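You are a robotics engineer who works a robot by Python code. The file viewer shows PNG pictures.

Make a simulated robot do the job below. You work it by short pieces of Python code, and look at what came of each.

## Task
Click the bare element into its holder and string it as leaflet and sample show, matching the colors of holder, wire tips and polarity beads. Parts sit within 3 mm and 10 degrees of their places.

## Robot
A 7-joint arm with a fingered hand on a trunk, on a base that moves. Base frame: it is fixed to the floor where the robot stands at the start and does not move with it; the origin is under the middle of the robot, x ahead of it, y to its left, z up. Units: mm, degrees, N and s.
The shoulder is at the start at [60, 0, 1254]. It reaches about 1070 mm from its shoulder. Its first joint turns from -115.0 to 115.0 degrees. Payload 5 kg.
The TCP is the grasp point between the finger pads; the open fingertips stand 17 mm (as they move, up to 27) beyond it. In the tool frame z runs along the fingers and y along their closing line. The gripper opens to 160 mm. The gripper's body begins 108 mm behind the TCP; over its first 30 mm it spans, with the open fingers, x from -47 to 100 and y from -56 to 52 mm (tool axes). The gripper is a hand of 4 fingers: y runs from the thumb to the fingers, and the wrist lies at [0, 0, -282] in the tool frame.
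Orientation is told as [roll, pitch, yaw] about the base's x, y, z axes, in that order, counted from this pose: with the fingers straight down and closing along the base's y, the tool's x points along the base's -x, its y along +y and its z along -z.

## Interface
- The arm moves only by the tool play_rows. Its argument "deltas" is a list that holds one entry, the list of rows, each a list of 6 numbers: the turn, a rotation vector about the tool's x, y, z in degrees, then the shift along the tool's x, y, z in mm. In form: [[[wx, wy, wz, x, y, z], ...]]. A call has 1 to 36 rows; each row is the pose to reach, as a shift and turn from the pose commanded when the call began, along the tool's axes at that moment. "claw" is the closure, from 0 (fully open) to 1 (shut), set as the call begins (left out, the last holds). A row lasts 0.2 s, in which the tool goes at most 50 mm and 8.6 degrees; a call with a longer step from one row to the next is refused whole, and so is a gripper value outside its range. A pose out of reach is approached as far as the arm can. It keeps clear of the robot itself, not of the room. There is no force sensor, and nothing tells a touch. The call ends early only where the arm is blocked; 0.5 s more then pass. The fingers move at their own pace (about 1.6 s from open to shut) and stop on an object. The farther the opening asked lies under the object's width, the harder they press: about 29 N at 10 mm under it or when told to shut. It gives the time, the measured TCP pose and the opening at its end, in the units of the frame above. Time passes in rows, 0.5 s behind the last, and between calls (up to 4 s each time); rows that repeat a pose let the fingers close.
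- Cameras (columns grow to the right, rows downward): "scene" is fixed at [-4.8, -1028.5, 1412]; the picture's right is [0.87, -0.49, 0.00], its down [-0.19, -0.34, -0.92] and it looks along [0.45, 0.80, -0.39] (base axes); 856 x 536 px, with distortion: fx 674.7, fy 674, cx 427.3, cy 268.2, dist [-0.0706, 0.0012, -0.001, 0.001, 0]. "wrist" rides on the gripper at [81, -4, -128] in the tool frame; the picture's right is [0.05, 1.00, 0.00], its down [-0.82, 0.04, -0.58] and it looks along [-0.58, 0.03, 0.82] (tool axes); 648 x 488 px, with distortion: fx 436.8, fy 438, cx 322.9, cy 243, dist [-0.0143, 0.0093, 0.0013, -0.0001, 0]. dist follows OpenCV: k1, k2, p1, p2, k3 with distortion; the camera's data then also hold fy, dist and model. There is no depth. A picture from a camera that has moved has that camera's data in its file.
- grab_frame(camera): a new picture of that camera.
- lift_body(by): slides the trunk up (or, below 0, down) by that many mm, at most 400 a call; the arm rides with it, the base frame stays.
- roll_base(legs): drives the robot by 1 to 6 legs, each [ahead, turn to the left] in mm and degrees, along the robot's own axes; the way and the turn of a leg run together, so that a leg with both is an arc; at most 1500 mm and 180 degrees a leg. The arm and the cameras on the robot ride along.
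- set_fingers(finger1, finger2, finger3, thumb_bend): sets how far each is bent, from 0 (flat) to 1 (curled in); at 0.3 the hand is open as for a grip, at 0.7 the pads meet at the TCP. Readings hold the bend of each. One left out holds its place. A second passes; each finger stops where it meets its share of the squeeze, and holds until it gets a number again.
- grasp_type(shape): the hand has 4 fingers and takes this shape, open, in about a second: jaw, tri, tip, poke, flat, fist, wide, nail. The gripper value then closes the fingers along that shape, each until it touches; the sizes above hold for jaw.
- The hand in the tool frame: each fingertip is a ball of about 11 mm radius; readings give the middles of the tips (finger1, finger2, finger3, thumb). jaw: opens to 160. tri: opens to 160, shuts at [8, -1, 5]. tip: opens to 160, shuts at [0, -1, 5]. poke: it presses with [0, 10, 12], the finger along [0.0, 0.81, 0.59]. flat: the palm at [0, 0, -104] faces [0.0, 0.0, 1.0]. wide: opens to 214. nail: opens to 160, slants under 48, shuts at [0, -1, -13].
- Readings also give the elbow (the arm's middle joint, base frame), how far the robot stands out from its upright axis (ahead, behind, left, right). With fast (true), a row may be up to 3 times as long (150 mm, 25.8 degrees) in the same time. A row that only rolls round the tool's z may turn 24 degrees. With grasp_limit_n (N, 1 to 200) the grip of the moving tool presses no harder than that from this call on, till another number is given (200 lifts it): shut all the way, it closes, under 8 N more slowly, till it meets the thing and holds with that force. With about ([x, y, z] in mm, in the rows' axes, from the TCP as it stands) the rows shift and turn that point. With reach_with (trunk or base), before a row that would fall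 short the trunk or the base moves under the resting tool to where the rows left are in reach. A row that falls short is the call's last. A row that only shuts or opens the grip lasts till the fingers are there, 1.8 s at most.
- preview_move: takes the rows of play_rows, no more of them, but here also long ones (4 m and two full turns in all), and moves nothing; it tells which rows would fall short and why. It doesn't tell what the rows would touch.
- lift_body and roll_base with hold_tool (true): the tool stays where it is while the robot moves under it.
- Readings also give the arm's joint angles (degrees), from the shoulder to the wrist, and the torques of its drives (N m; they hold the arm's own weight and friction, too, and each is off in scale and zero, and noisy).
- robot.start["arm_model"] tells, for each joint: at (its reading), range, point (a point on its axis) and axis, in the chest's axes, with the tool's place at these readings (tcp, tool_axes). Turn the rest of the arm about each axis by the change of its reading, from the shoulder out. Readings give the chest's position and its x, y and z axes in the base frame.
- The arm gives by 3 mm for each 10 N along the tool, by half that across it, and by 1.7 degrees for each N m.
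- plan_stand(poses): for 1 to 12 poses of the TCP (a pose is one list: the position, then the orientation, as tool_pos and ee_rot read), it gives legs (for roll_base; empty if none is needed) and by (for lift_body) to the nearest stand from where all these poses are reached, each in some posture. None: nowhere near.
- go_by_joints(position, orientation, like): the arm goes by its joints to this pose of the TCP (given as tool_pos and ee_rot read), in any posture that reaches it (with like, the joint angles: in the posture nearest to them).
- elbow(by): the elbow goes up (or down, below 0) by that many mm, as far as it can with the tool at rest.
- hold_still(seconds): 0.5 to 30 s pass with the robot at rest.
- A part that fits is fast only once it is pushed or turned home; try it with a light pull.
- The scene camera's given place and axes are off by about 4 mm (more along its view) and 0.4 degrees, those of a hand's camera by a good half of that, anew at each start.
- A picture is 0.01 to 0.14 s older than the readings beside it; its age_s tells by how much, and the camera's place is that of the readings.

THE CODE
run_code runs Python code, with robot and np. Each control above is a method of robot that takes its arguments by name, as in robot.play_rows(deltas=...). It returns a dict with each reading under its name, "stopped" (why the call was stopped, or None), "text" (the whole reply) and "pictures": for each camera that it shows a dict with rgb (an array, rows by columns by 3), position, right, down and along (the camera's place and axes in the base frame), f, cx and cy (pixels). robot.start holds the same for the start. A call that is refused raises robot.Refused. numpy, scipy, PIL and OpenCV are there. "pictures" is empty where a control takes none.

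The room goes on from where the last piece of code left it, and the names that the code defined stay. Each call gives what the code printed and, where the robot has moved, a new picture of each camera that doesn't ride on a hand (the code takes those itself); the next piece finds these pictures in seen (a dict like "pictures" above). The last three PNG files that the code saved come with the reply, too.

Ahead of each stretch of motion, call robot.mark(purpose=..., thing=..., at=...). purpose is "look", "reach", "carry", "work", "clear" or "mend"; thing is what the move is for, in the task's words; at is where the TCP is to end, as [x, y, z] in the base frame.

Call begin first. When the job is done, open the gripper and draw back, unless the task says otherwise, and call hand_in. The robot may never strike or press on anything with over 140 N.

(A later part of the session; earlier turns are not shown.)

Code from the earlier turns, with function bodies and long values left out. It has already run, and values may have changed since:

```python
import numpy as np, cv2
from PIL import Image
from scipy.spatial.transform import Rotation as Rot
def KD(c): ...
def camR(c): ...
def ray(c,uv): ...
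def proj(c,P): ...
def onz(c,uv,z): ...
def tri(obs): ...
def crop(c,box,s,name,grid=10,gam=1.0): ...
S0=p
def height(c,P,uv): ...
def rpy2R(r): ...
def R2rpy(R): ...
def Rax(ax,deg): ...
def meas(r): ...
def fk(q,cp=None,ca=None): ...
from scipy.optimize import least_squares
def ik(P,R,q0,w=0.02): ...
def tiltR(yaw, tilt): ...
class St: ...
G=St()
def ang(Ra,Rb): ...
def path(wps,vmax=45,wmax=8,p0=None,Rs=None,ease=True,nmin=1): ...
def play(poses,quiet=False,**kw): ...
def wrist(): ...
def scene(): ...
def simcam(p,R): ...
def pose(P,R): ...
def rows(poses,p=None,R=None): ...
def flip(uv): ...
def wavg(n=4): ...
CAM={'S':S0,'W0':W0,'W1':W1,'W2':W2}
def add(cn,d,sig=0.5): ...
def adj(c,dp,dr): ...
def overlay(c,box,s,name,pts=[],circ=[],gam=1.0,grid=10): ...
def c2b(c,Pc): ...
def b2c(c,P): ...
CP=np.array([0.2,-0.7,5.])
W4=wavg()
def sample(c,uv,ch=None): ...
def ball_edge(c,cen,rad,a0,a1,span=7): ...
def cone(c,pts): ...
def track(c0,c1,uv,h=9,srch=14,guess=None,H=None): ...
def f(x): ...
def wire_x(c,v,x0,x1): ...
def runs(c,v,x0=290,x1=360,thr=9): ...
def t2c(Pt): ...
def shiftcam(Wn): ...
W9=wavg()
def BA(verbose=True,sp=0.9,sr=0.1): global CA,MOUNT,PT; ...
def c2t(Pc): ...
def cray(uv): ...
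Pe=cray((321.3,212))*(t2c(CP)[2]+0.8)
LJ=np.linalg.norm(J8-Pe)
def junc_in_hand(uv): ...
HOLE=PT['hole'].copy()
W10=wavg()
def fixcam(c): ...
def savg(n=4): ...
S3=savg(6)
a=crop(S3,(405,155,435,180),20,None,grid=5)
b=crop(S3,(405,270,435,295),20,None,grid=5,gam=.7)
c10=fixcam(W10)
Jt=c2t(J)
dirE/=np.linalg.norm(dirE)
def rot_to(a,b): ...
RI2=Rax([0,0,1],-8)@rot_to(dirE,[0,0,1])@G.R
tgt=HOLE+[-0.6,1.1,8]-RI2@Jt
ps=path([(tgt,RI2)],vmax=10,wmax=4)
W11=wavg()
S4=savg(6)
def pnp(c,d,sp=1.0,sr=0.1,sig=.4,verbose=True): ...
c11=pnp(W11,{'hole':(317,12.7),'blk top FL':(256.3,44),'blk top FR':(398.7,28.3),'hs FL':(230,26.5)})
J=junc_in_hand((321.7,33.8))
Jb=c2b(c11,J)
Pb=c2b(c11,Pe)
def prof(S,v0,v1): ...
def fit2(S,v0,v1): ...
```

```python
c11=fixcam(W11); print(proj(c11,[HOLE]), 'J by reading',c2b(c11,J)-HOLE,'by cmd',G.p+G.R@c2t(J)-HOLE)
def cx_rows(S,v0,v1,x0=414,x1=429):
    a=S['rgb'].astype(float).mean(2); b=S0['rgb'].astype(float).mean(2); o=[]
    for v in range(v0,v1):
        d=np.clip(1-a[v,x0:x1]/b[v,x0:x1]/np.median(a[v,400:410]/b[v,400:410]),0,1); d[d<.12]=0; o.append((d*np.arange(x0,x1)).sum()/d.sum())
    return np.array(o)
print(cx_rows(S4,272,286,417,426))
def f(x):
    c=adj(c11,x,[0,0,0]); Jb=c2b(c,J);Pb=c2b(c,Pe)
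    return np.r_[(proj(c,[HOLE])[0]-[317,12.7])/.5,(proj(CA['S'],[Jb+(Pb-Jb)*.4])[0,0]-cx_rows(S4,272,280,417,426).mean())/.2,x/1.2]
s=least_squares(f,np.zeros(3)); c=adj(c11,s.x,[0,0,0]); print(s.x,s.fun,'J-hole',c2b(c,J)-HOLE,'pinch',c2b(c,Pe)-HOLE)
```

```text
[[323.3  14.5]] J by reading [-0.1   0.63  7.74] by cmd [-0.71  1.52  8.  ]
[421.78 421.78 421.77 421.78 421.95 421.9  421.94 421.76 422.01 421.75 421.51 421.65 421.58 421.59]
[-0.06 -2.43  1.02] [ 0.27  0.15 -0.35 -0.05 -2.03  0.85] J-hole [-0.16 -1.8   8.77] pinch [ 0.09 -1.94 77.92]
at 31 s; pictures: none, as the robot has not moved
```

```python
robot.mark(purpose='work',thing='bare element into holder',at=[590,48,888])
def about(p,R,Pt,dR=np.eye(3),dp=np.zeros(3)):
    R2=dR@R; return p+R@Pt+dp-R2@Pt, R2
Jt=c2t(J)
a=about(G.p,G.R,Jt,Rax([0,0,1],2),np.array([0.1,1.8,-2.]))
r=play([a]+path([(a[0]-[0,0,24],a[1])],vmax=7,p0=a[0],Rs=a[1])); print(r['joint torques'])
W12=wavg(); crop(W12,(220,0,440,260),4,'a.png',gam=.6)
S5=savg(6); crop(S5,(390,160,460,320),7,'b.png')
```

```text
t 32.8 pos [588.4  49.8 891.3] err [-1.7   1.03 -1.47] rot err [-0.18  0.31  0.03] w 6.1 q [13.0, 79.3, 30.2, 54.0, -58.3, 121.5, 73.5] stop None
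[0.38, -21.0, 6.56, -6.46, 0.79, 1.21, 0.24]
at 33 s; pictures: scene, a.png, b.png
```

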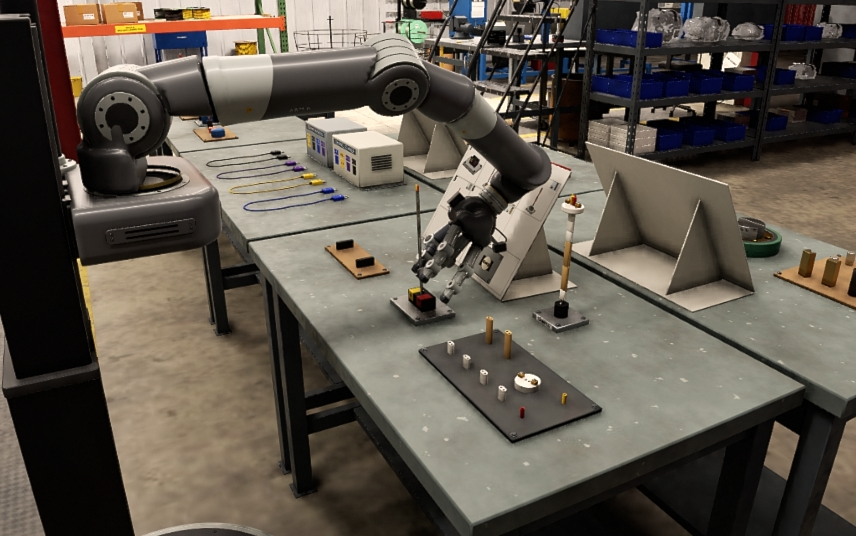

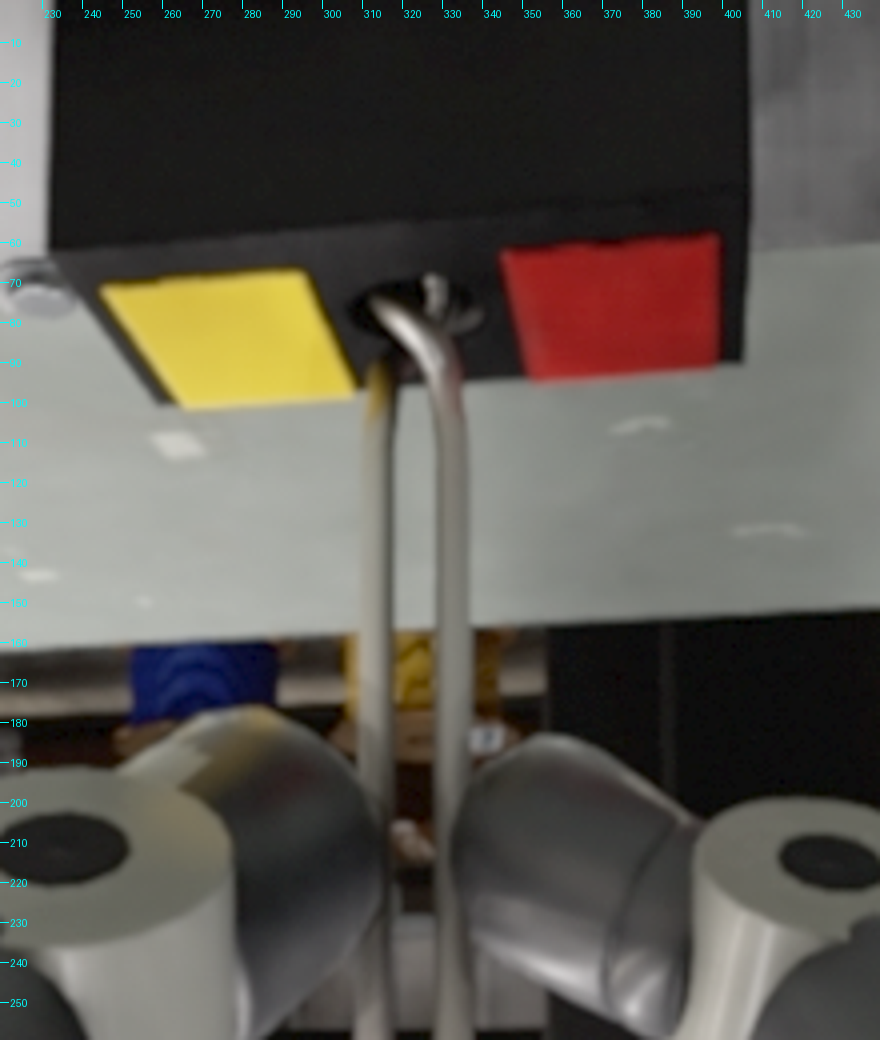

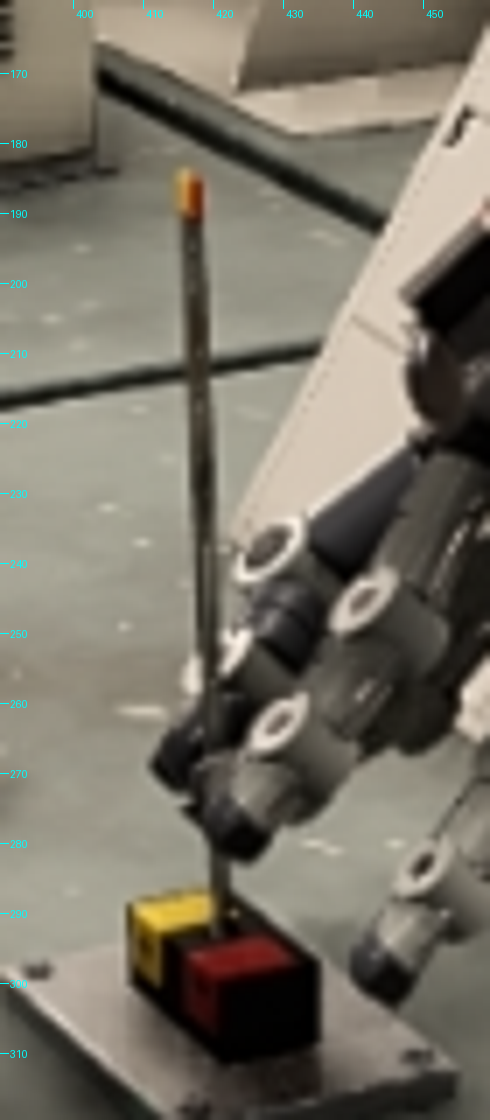

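```python
p1=G.p+[2.0,-0.8,-1]
r=play([(p1,G.R),(p1-[0,0,2],G.R),(p1-[0,0,4],G.R),(p1-[0,0,6],G.R),(p1-[0,0,6],G.R)]); print(r['joint torques'],r['fingertips'])
W13=wavg()
Image.fromarray(np.hstack([np.array(crop(c,(260,40,390,260),5,None,gam=.6)) for c in (W12,W13)])).save('a.png')
S6=savg(6); Image.fromarray(np.hstack([np.array(crop(c,(395,170,445,320),7,None)) for c in (S5,S6)])).save('b.png')
```

```text
t 34.1 pos [590.2  48.6 886.5] err [-1.9   0.63  0.73] rot err [0.02 0.57 0.48] w 6.4 q [12.4, 80.5, 29.6, 52.0, -58.8, 122.8, 71.9] stop None
[0.59, -20.42, 5.57, -6.01, 0.26, 0.8, 0.27] [[30.6, 95.0, 3.9], [-0.2, 11.7, 6.2], [-29.6, 94.0, 4.4], [0.3, -15.6, 3.1]]
at 34 s; pictures: scene, a.png, b.png
```

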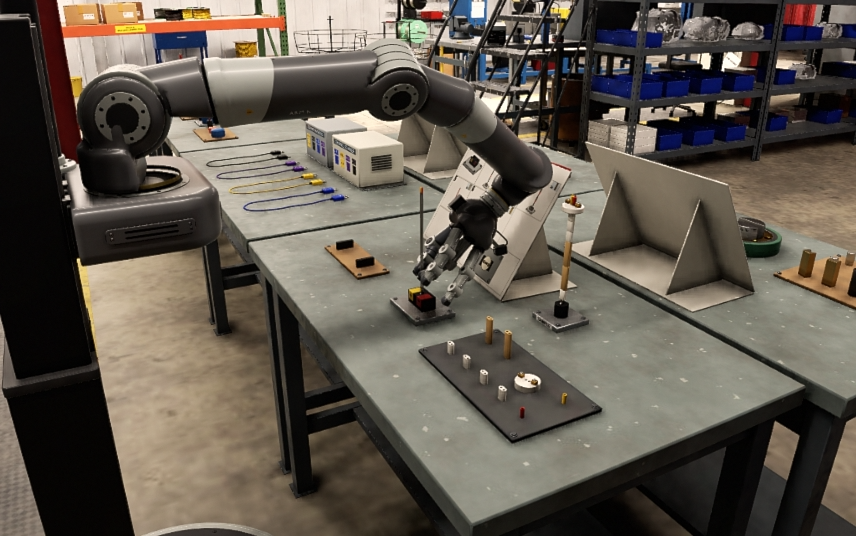

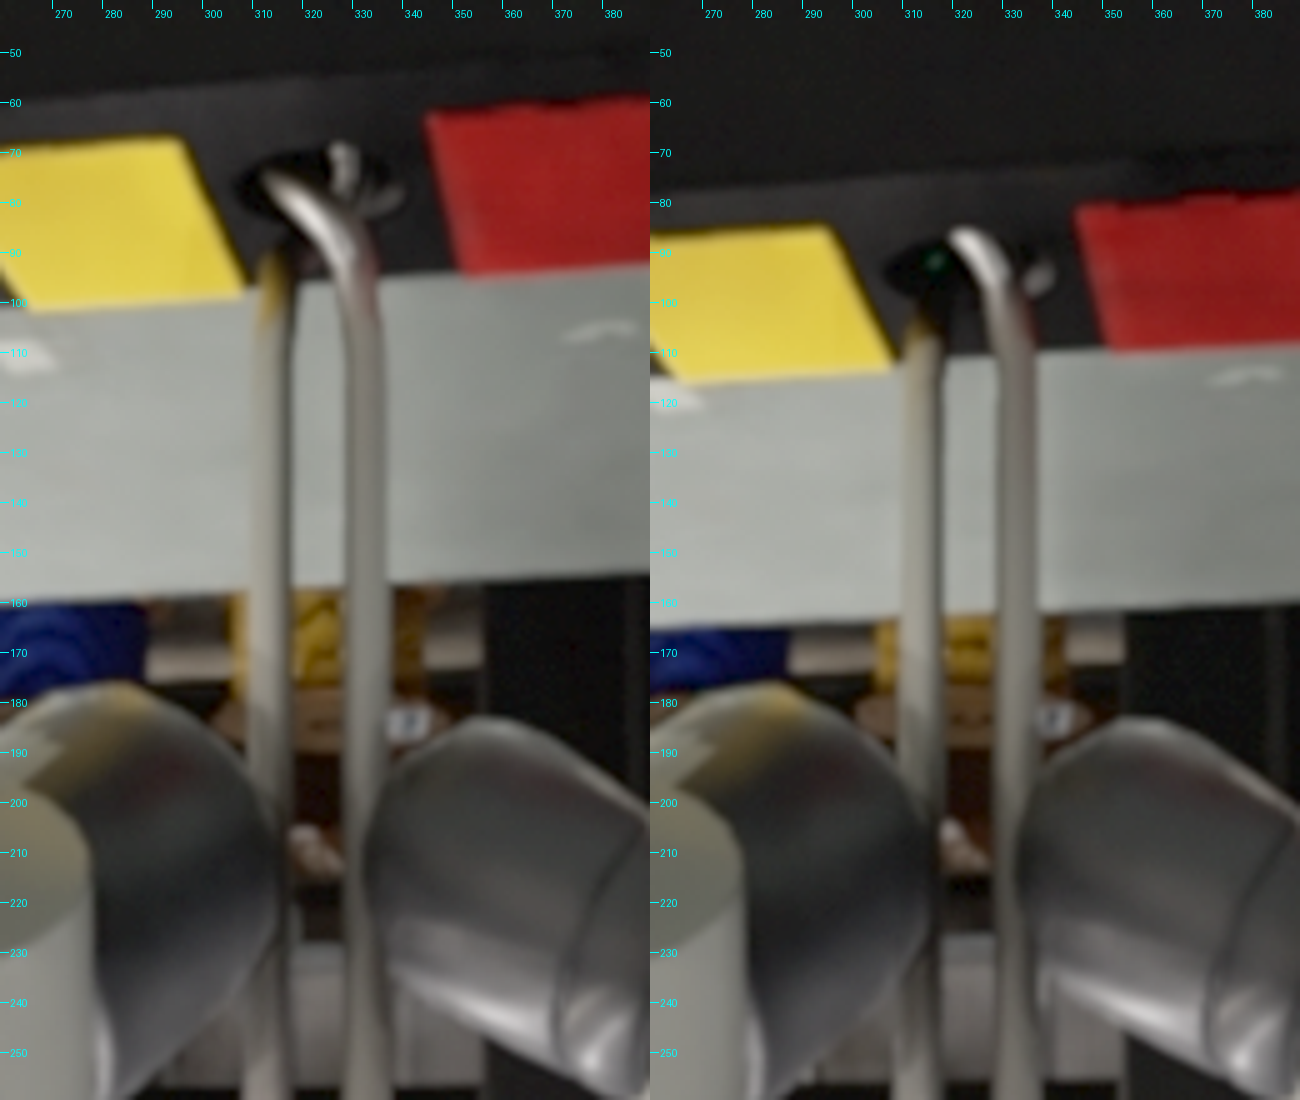

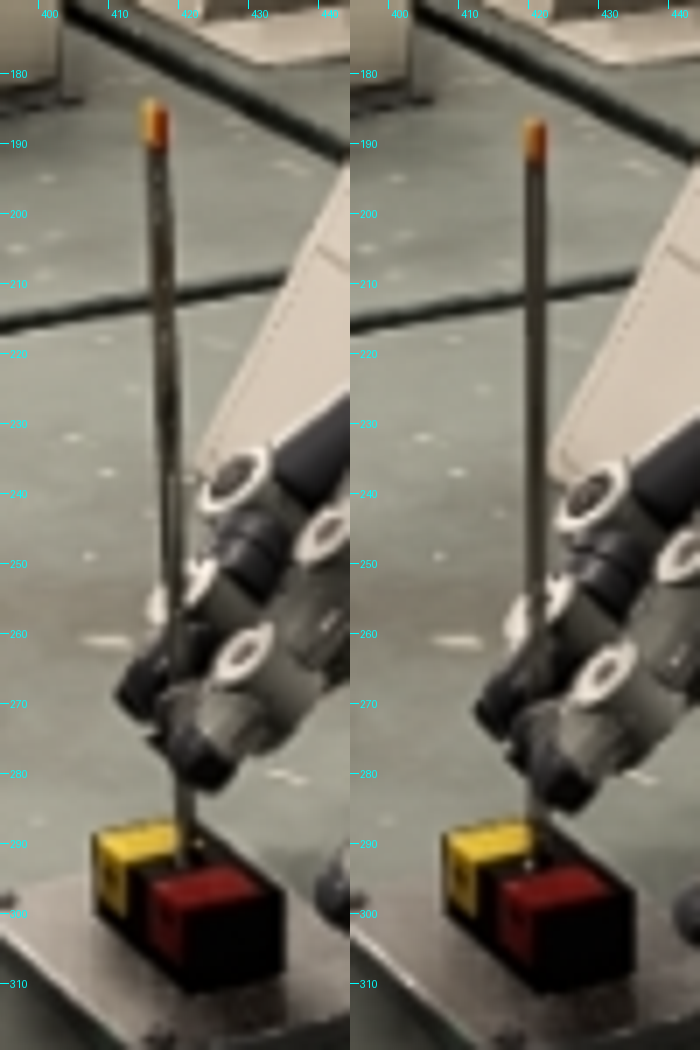

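```python
def tipv(S):
    a=S['rgb'].astype(float)[178:200,416:426]; s=np.clip(a[...,0]-a[...,2]-35,0,None); return (s.sum(1)*np.arange(178,200)).sum()/s.sum(),(s.sum(0)*np.arange(416,426)).sum()/s.sum()
r=play([(G.p-[0,0,2],G.R),(G.p-[0,0,4],G.R),(G.p-[0,0,4],G.R)],grasp_limit_n=10); print(r['joint torques'],r['fingertips'])
W14=wavg(); S7=savg(6); print(tipv(S6),tipv(S7))
Image.fromarray(np.hstack([np.array(crop(c,(260,60,390,280),5,None,gam=.6)) for c in (W13,W14)])).save('a.png')
```

```text
t 34.8 pos [590.3  49.4 883. ] err [-1.8   1.43  1.23] rot err [0.08 0.76 0.28] w 6.1 q [12.1, 81.1, 29.4, 51.3, -58.8, 122.9, 71.6] stop None
[0.25, -18.41, 4.25, -6.23, -0.3, 0.08, 0.19] [[30.6, 95.0, 3.9], [0.5, 13.2, 6.3], [-29.6, 94.0, 4.4], [-0.2, -14.8, 2.6]]
(np.float64(189.27922814982975), np.float64(420.8297389330306)) (np.float64(189.12543554006967), np.float64(420.739837398374))
at 35 s; pictures: scene, a.png
```

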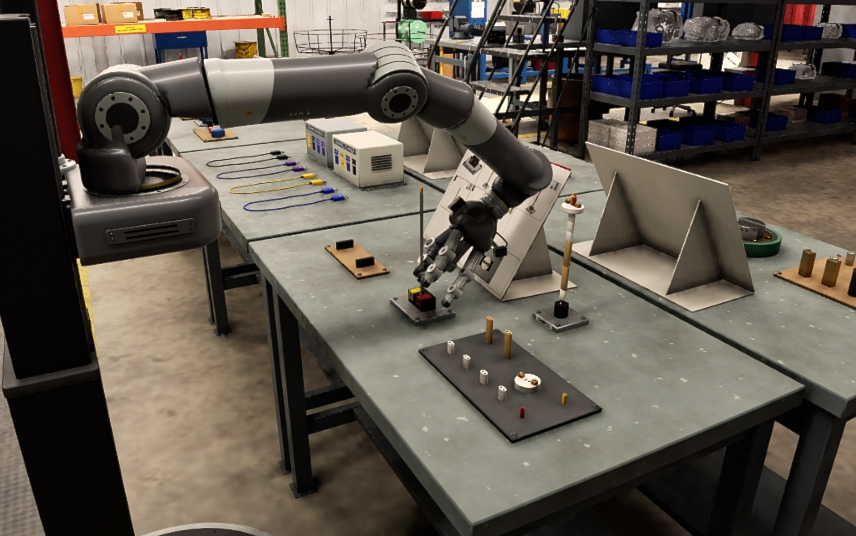

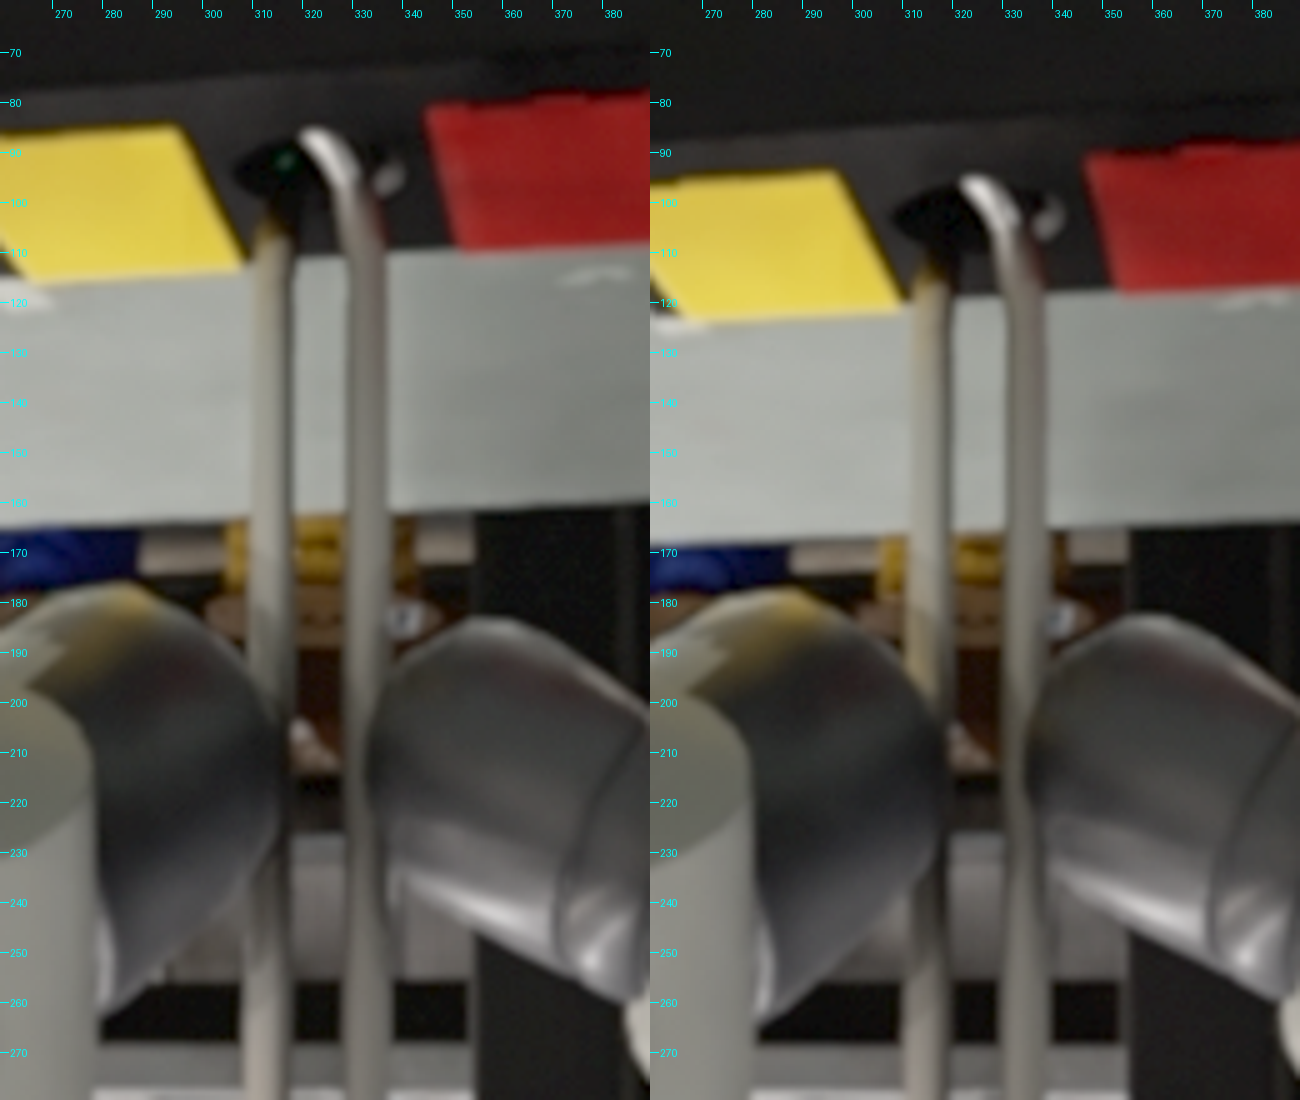

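```python
r=play([(G.p+[0,0,2],G.R),(G.p+[0,0,4],G.R),(G.p+[0,0,6],G.R)]); print(r['joint torques'],r['fingertips'])
W15=wavg(); S8=savg(6); print(tipv(S7),tipv(S8))
Image.fromarray(np.hstack([np.array(crop(c,(260,60,390,280),5,None,gam=.6)) for c in (W14,W15)])).save('a.png')
```

```text
t 35.9 pos [591.9  47.3 886.5] err [-0.2  -0.67 -1.27] rot err [0.01 0.26 0.1 ] w 4.4 q [12.3, 80.5, 29.4, 51.7, -58.5, 122.5, 72.0] stop None
[0.73, -23.41, 6.19, -8.44, 0.45, 1.2, 0.19] [[30.6, 95.0, 3.9], [-0.6, 12.4, 6.5], [-29.6, 94.0, 4.4], [-0.2, -14.8, 2.6]]
(np.float64(189.12543554006967), np.float64(420.739837398374)) (np.float64(189.1895881895882), np.float64(420.86013986013984))
at 36 s; pictures: scene, a.png
```

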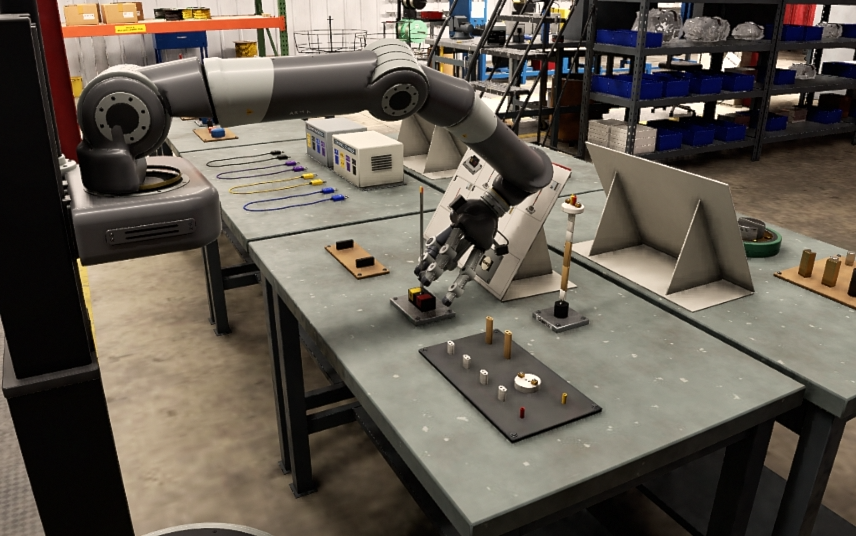

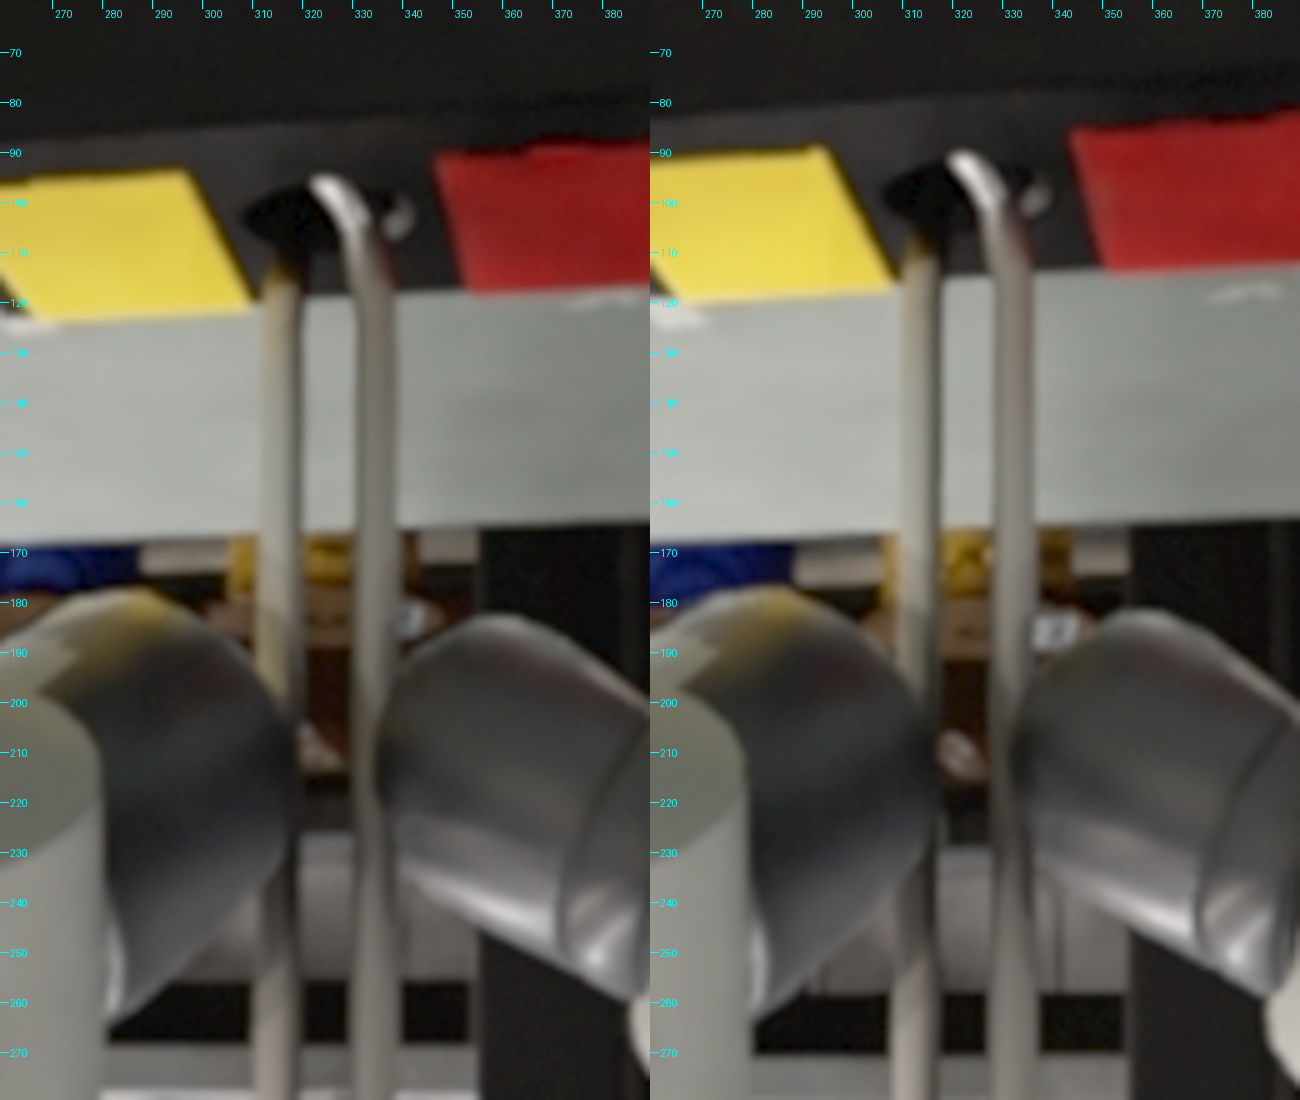

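```python
r=play([(G.p+[0,0,2],G.R),(G.p+[0,0,4],G.R)]); print(r['joint torques'],r['fingertips'])
W16=wavg(); S9=savg(6); print(tipv(S8),tipv(S9))
Image.fromarray(np.hstack([np.array(crop(c,(260,60,390,280),5,None,gam=.6)) for c in (W15,W16)])).save('a.png')
```

```text
t 36.8 pos [592.4  47.2 890.8] err [ 0.3  -0.77 -0.97] rot err [0.09 0.55 0.1 ] w 2.8 q [12.3, 79.9, 29.3, 52.1, -58.6, 123.0, 71.7] stop None
[-0.84, -20.42, 5.95, -6.17, 0.62, 1.25, 0.19] [[30.6, 95.0, 3.9], [0.3, 9.2, 6.1], [-29.9, 94.2, 4.0], [0.3, -13.2, 2.8]]
(np.float64(189.1895881895882), np.float64(420.86013986013984)) (np.float64(186.4924623115578), np.float64(416.4321608040201))
at 37 s; pictures: scene, a.png
```

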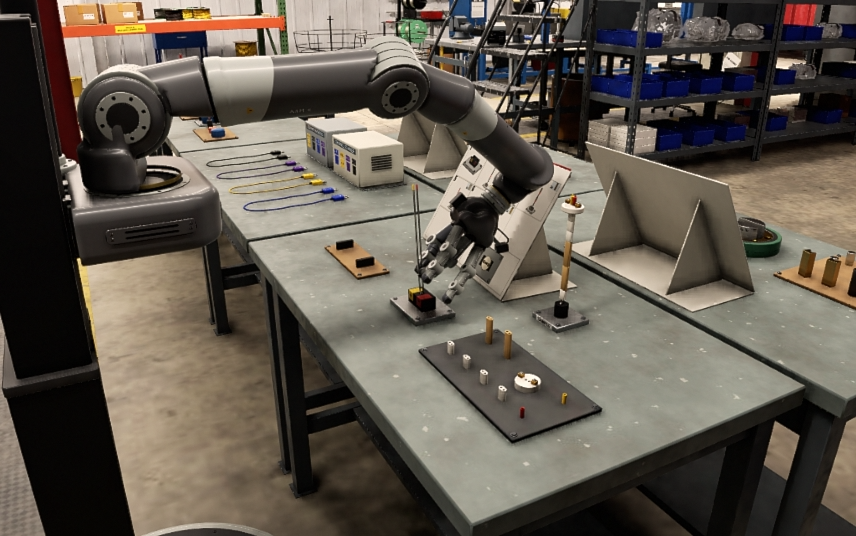

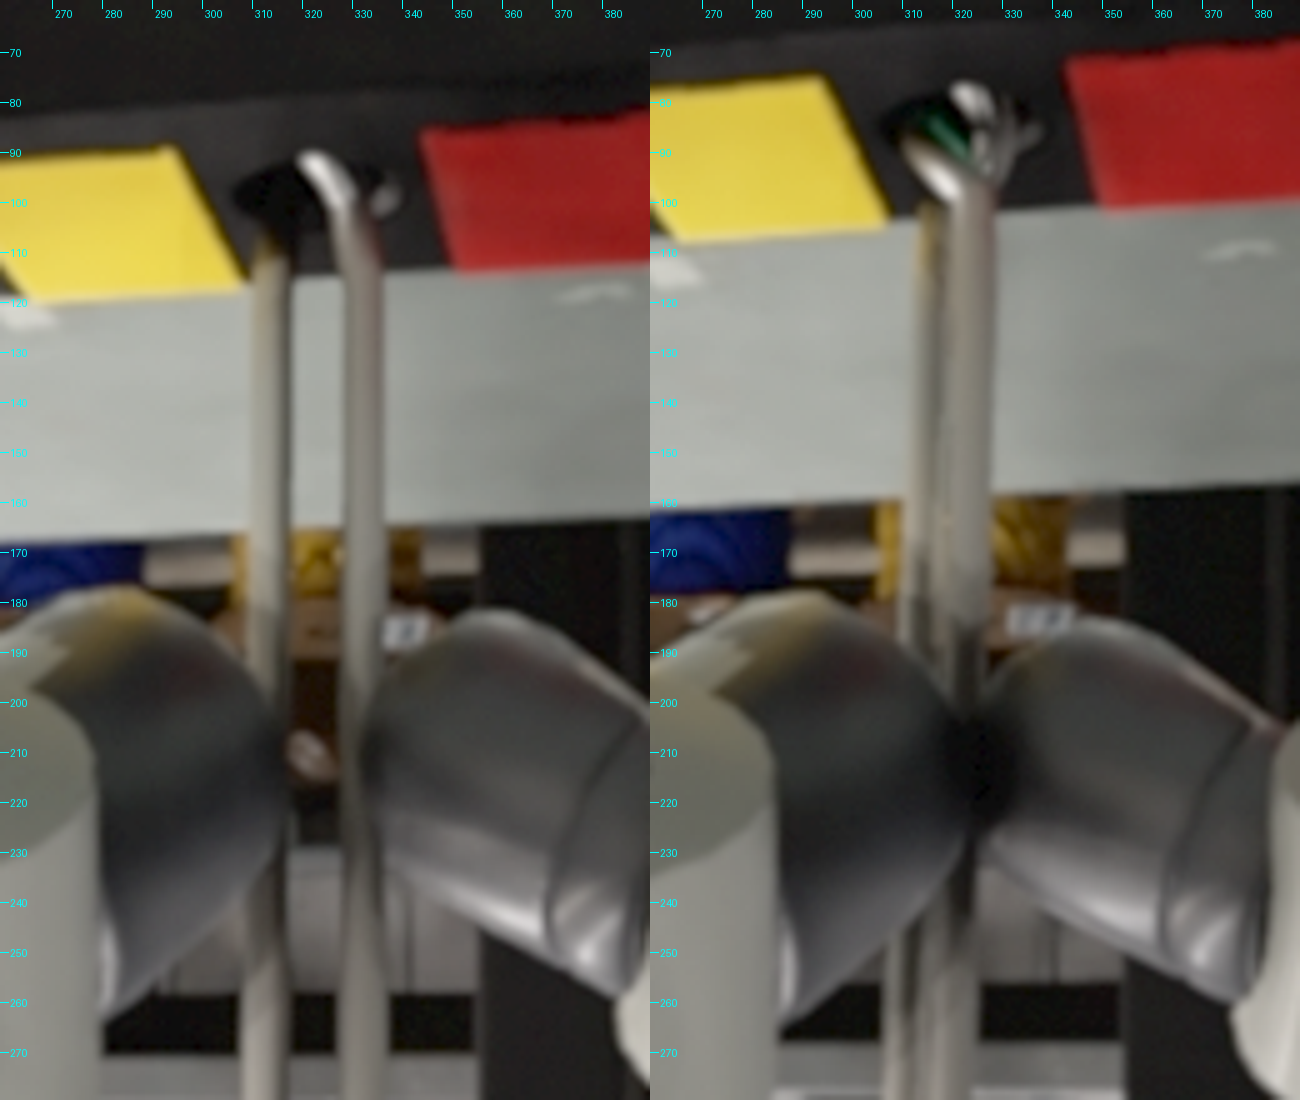

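```python
p13,R13,_=G.log[-4]; print('cmd pinch-hole at W13',p13+R13@CP-HOLE, 'now',G.p+G.R@CP-HOLE)
robot.mark(purpose='mend',thing='bare element into holder',at=[590,46,892])
Rg=tiltR(142,-40)
g=HOLE+[0.8,0.5,53]
r=play([(G.p-[0,0,3],G.R)],claw=0.87)
ps=path([(g-Rg@CP,Rg)],wmax=7); print(robot.preview_move(deltas=[rows(ps+[(g-tiltR(88.5,-40)@CP,tiltR(88.5,-40))])])['text'])
r=play(ps); print(r['fingertips'])
W17=wavg(); crop(W17,(0,0,648,488),2,'a.png',grid=50,gam=.7)
S10=savg(6); crop(S10,(390,160,460,320),7,'b.png')
```

```text
cmd pinch-hole at W13 [ 1.6   1.03 44.62] now [ 1.6   1.03 50.62]
t 37.7 pos [590.1  49.2 887. ] err [-2.    1.23 -1.77] rot err [0.02 0.57 0.38] w 15.7 q [12.2, 80.2, 29.3, 52.2, -58.4, 122.6, 71.9] stop None
every row is in reach
fingertips at the last pose, as now bent (base frame): [[480.0, 25.0, 876.0], [567.0, 50.0, 889.0], [481.0, 71.0, 914.0], [608.0, 48.0, 890.0]]
t 39.5 pos [589.2  46.3 892.4] err [-0.69 -0.1  -2.23] rot err [-0.24  0.19  0.16] w 19.9 q [29.6, 71.9, 40.0, 75.6, -42.9, 89.4, 108.3] stop None
[[29.4, 123.6, -14.9], [-0.5, 20.6, 6.0], [-30.4, 124.8, -14.9], [-0.4, -22.3, 4.1]]
at 40 s; pictures: scene, a.png, b.png
```

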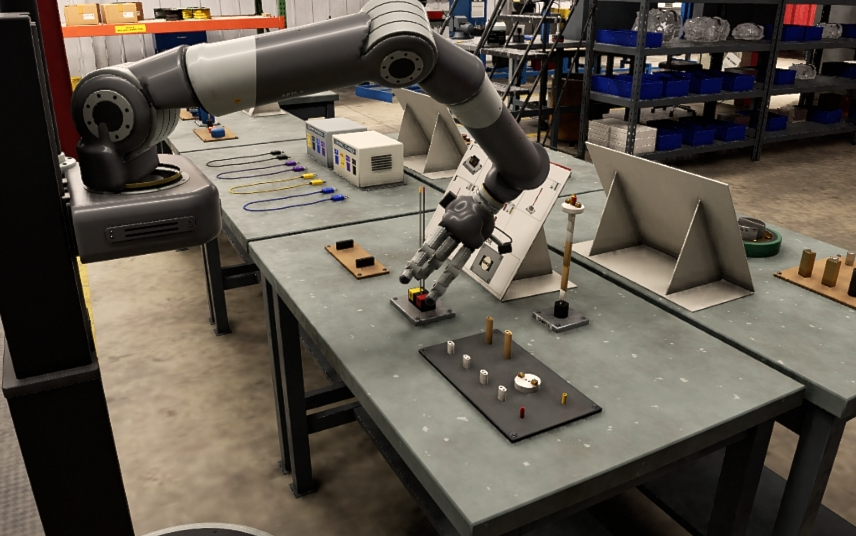

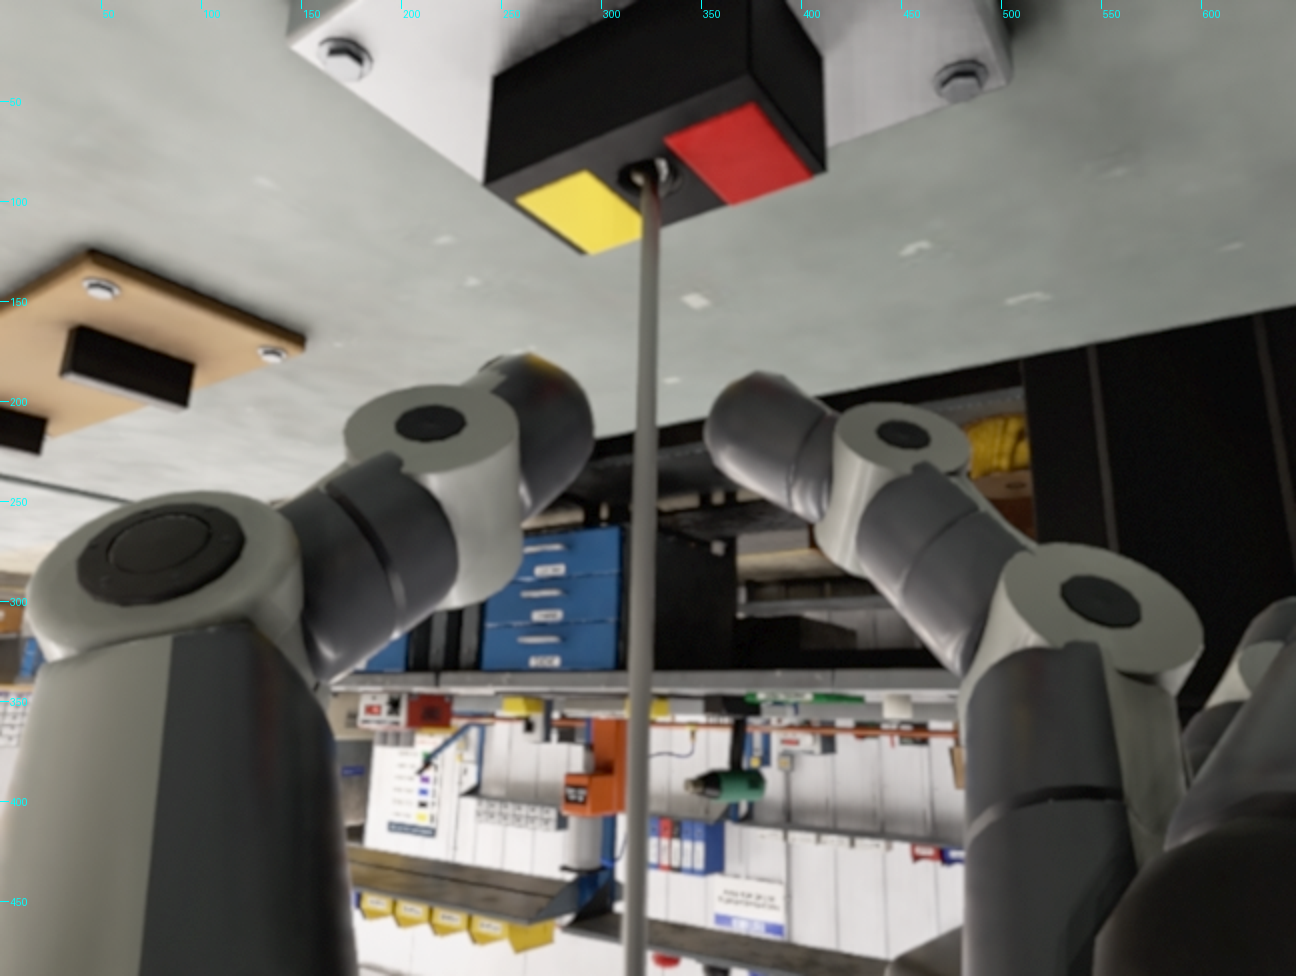

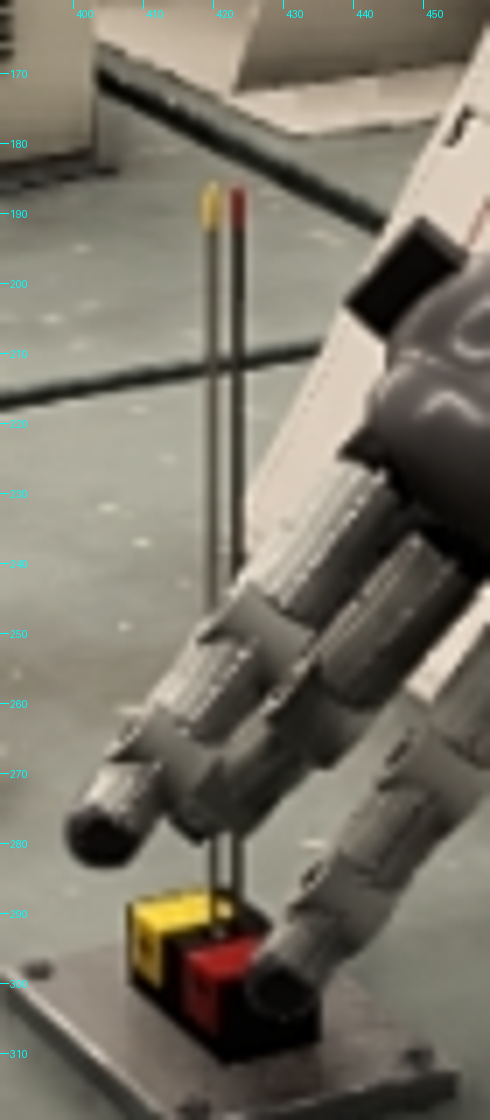

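```python
crop(W17,(230,25,425,135),6,'a.png',gam=.5)
crop(W17,(0,0,200,235),5,'b.png')
crop(W17,(440,0,530,70),8,'c.png')
```

```text
at 40 s; pictures: a.png, b.png, c.png
```

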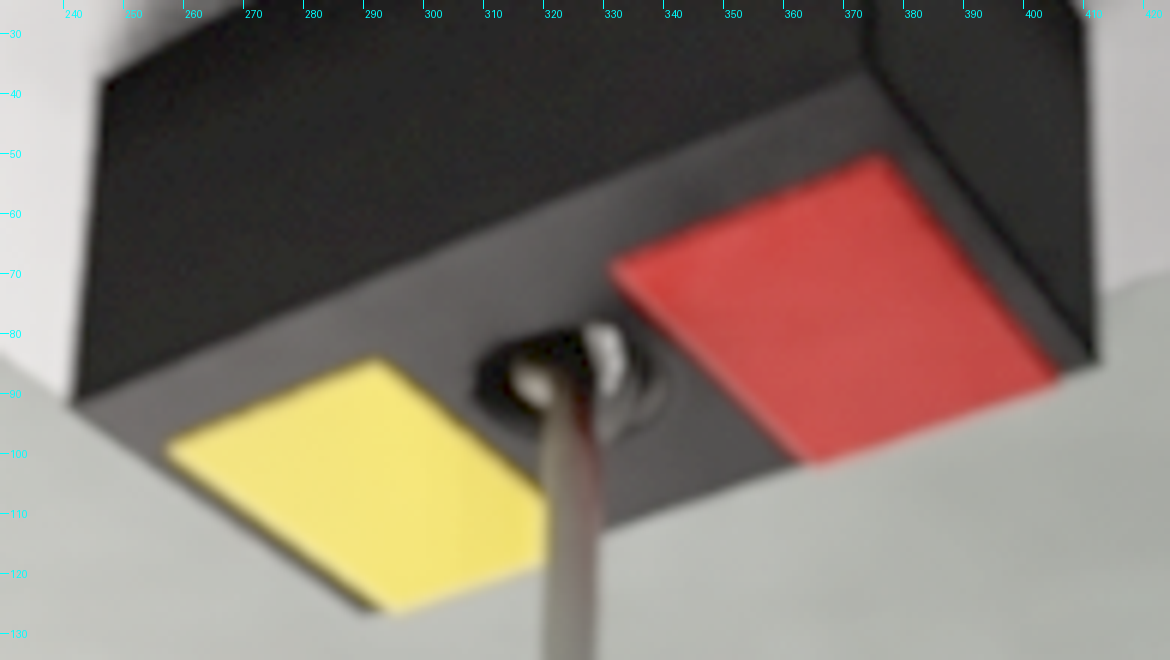

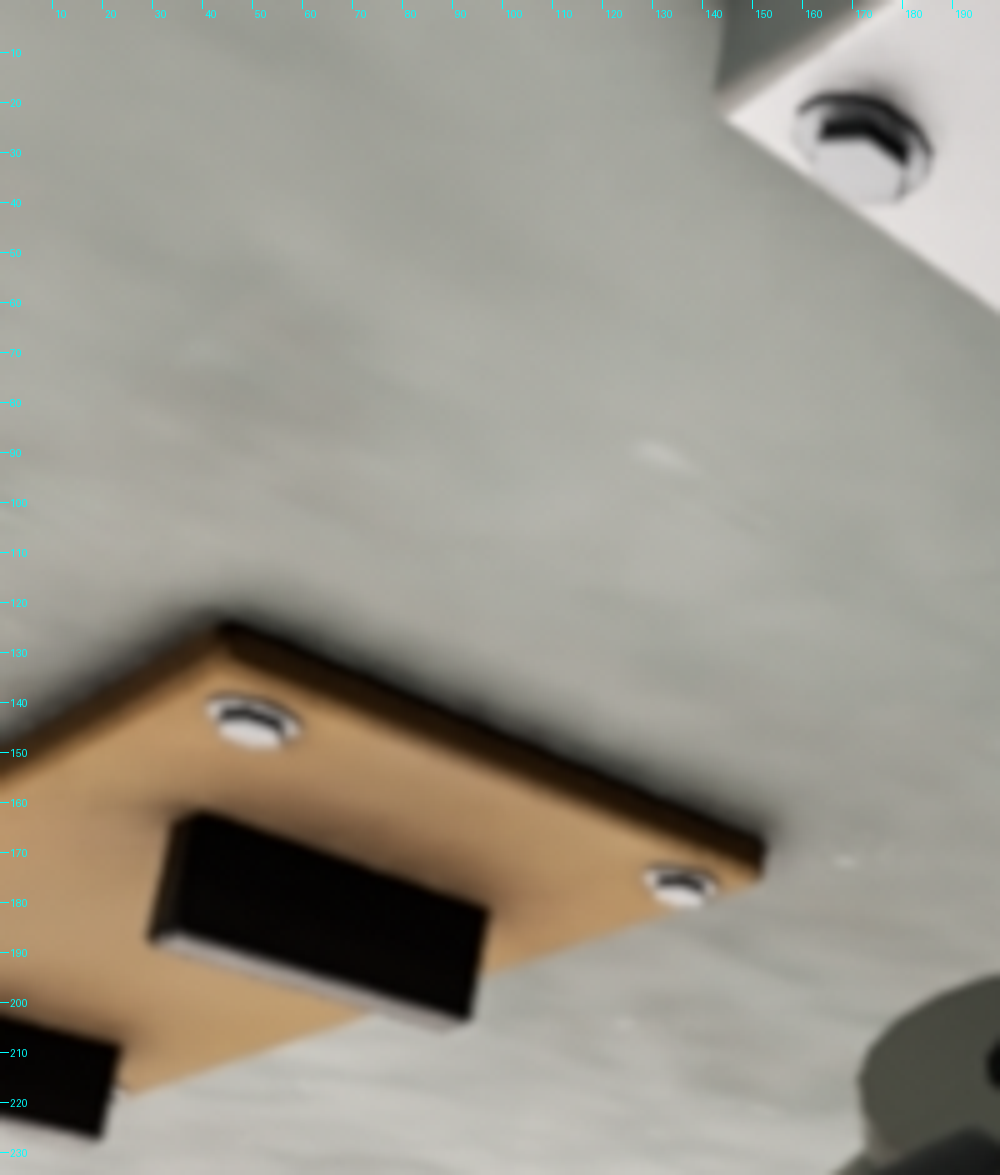

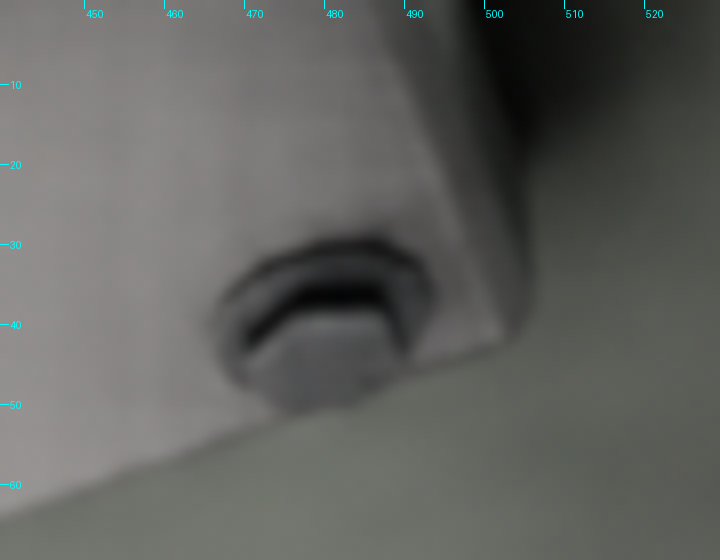

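```python
CAM['W17']=W17
add('W17',{'blk top BL':(240.7,92.3),'blk top BR':(374,35.7),'blk top FR':(413.3,85.3),'blk top FL':(290,127.2),'hole':(324.5,89),'hs BL':(172,33.3),'hs FR':(480,44.7),'rs BR':(50,146.5),'rs FR':(135.7,178.7),'s2B':(29.3,188),'s2F':(88.3,206)},.5)
CAM['W11']=W11
add('W11',{'hole':(317,12.7),'blk top FL':(256.3,44),'blk top FR':(398.7,28.3),'hs FL':(230,26.5)},.6)
BA(); HOLE=PT['hole'].copy(); c=CA['W17']
for k in ['hole','blk top BL','blk top BR','blk top FR','blk top FL','hs BL','hs FR']: print(k,PT[k])
d=c2b(c,t2c([-0.3,-1.5,5]))-HOLE; print('pinch-hole',d,'along view',d@np.array([np.cos(np.radians(142)),np.sin(np.radians(142)),0]),'cmd',G.p+G.R@[-0.3,-1.5,5]-HOLE)
print(proj(c,[HOLE+[0,0,20],HOLE+[0,0,53],HOLE+[0,0,130]]))
```

```text
mount [-1.01  0.33 -3.42  0.01 -0.03  0.04] cost 26.38222664817073
S [ 1.92 -4.   -0.56  0.32 -0.08  0.08] rms 0.24 []
W0 [-0.07  0.09  0.    0.   -0.    0.01] rms 0.18 []
W1 [ 0.82  1.01  0.19  0.01 -0.05 -0.05] rms 0.28 []
W2 [ 0.15  0.26  0.81 -0.01  0.02 -0.02] rms 0.26 []
W3 [ 1.2   0.03 -0.8  -0.04 -0.05  0.01] rms 0.22 []
W4 [-0.46  0.47  0.48  0.05  0.01  0.01] rms 0.13 []
W17 [-0.41 -0.81 -0.18 -0.01 -0.02  0.04] rms 0.17 []
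W11 [-1.33 -0.87 -0.46 -0.04 -0.    0.05] rms 0.3 []
hole [587.81  49.19 837.6 ]
blk top BL [604.3   78.58 837.58]
blk top BR [602.58  18.97 837.53]
blk top FR [571.06  19.52 837.58]
blk top FL [572.64  79.49 837.61]
hs BL [625.26  99.02 814.58]
hs FR [550.71  -1.08 814.6 ]
pinch-hole [-1.57  0.81 50.8 ] along view 1.7376640389299933 cmd [ 0.29  0.51 53.39]
[[323.28 135.12]
 [320.75 218.27]
 [313.63 451.89]]
at 40 s; pictures: none, as the robot has not moved
```

```python
vd=np.array([np.cos(np.radians(142)),np.sin(np.radians(142)),0])
r=play([(G.p-1.9*vd,G.R)],claw=0.92)
r=play([(G.p,G.R)]*2,claw=1.0,grasp_limit_n=26); print(r['fingertips'],r['joint torques'])
W18=wavg(); crop(W18,(230,60,420,330),4,'a.png',gam=.6)
S11=savg(6); crop(S11,(390,160,460,320),7,'b.png')
```

```text
t 40.4 pos [589.4  45.8 892.9] err [-1.99  0.57 -1.73] rot err [-0.12  0.22  0.19] w 17.0 q [29.5, 72.0, 39.9, 75.2, -43.0, 89.8, 107.8] stop None
t 41.7 pos [589.5  45.8 892.3] err [-1.89  0.57 -2.33] rot err [-0.12  0.22  0.09] w 0.0 q [29.5, 72.0, 39.9, 75.2, -43.0, 89.7, 107.9] stop None
[[30.4, 117.8, -9.2], [0.4, 7.8, 6.4], [-30.1, 119.2, -9.4], [0.0, -10.9, 2.8]] [-0.51, -18.89, 9.19, -5.74, 1.03, 1.15, 0.27]
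at 42 s; pictures: scene, a.png, b.png
```

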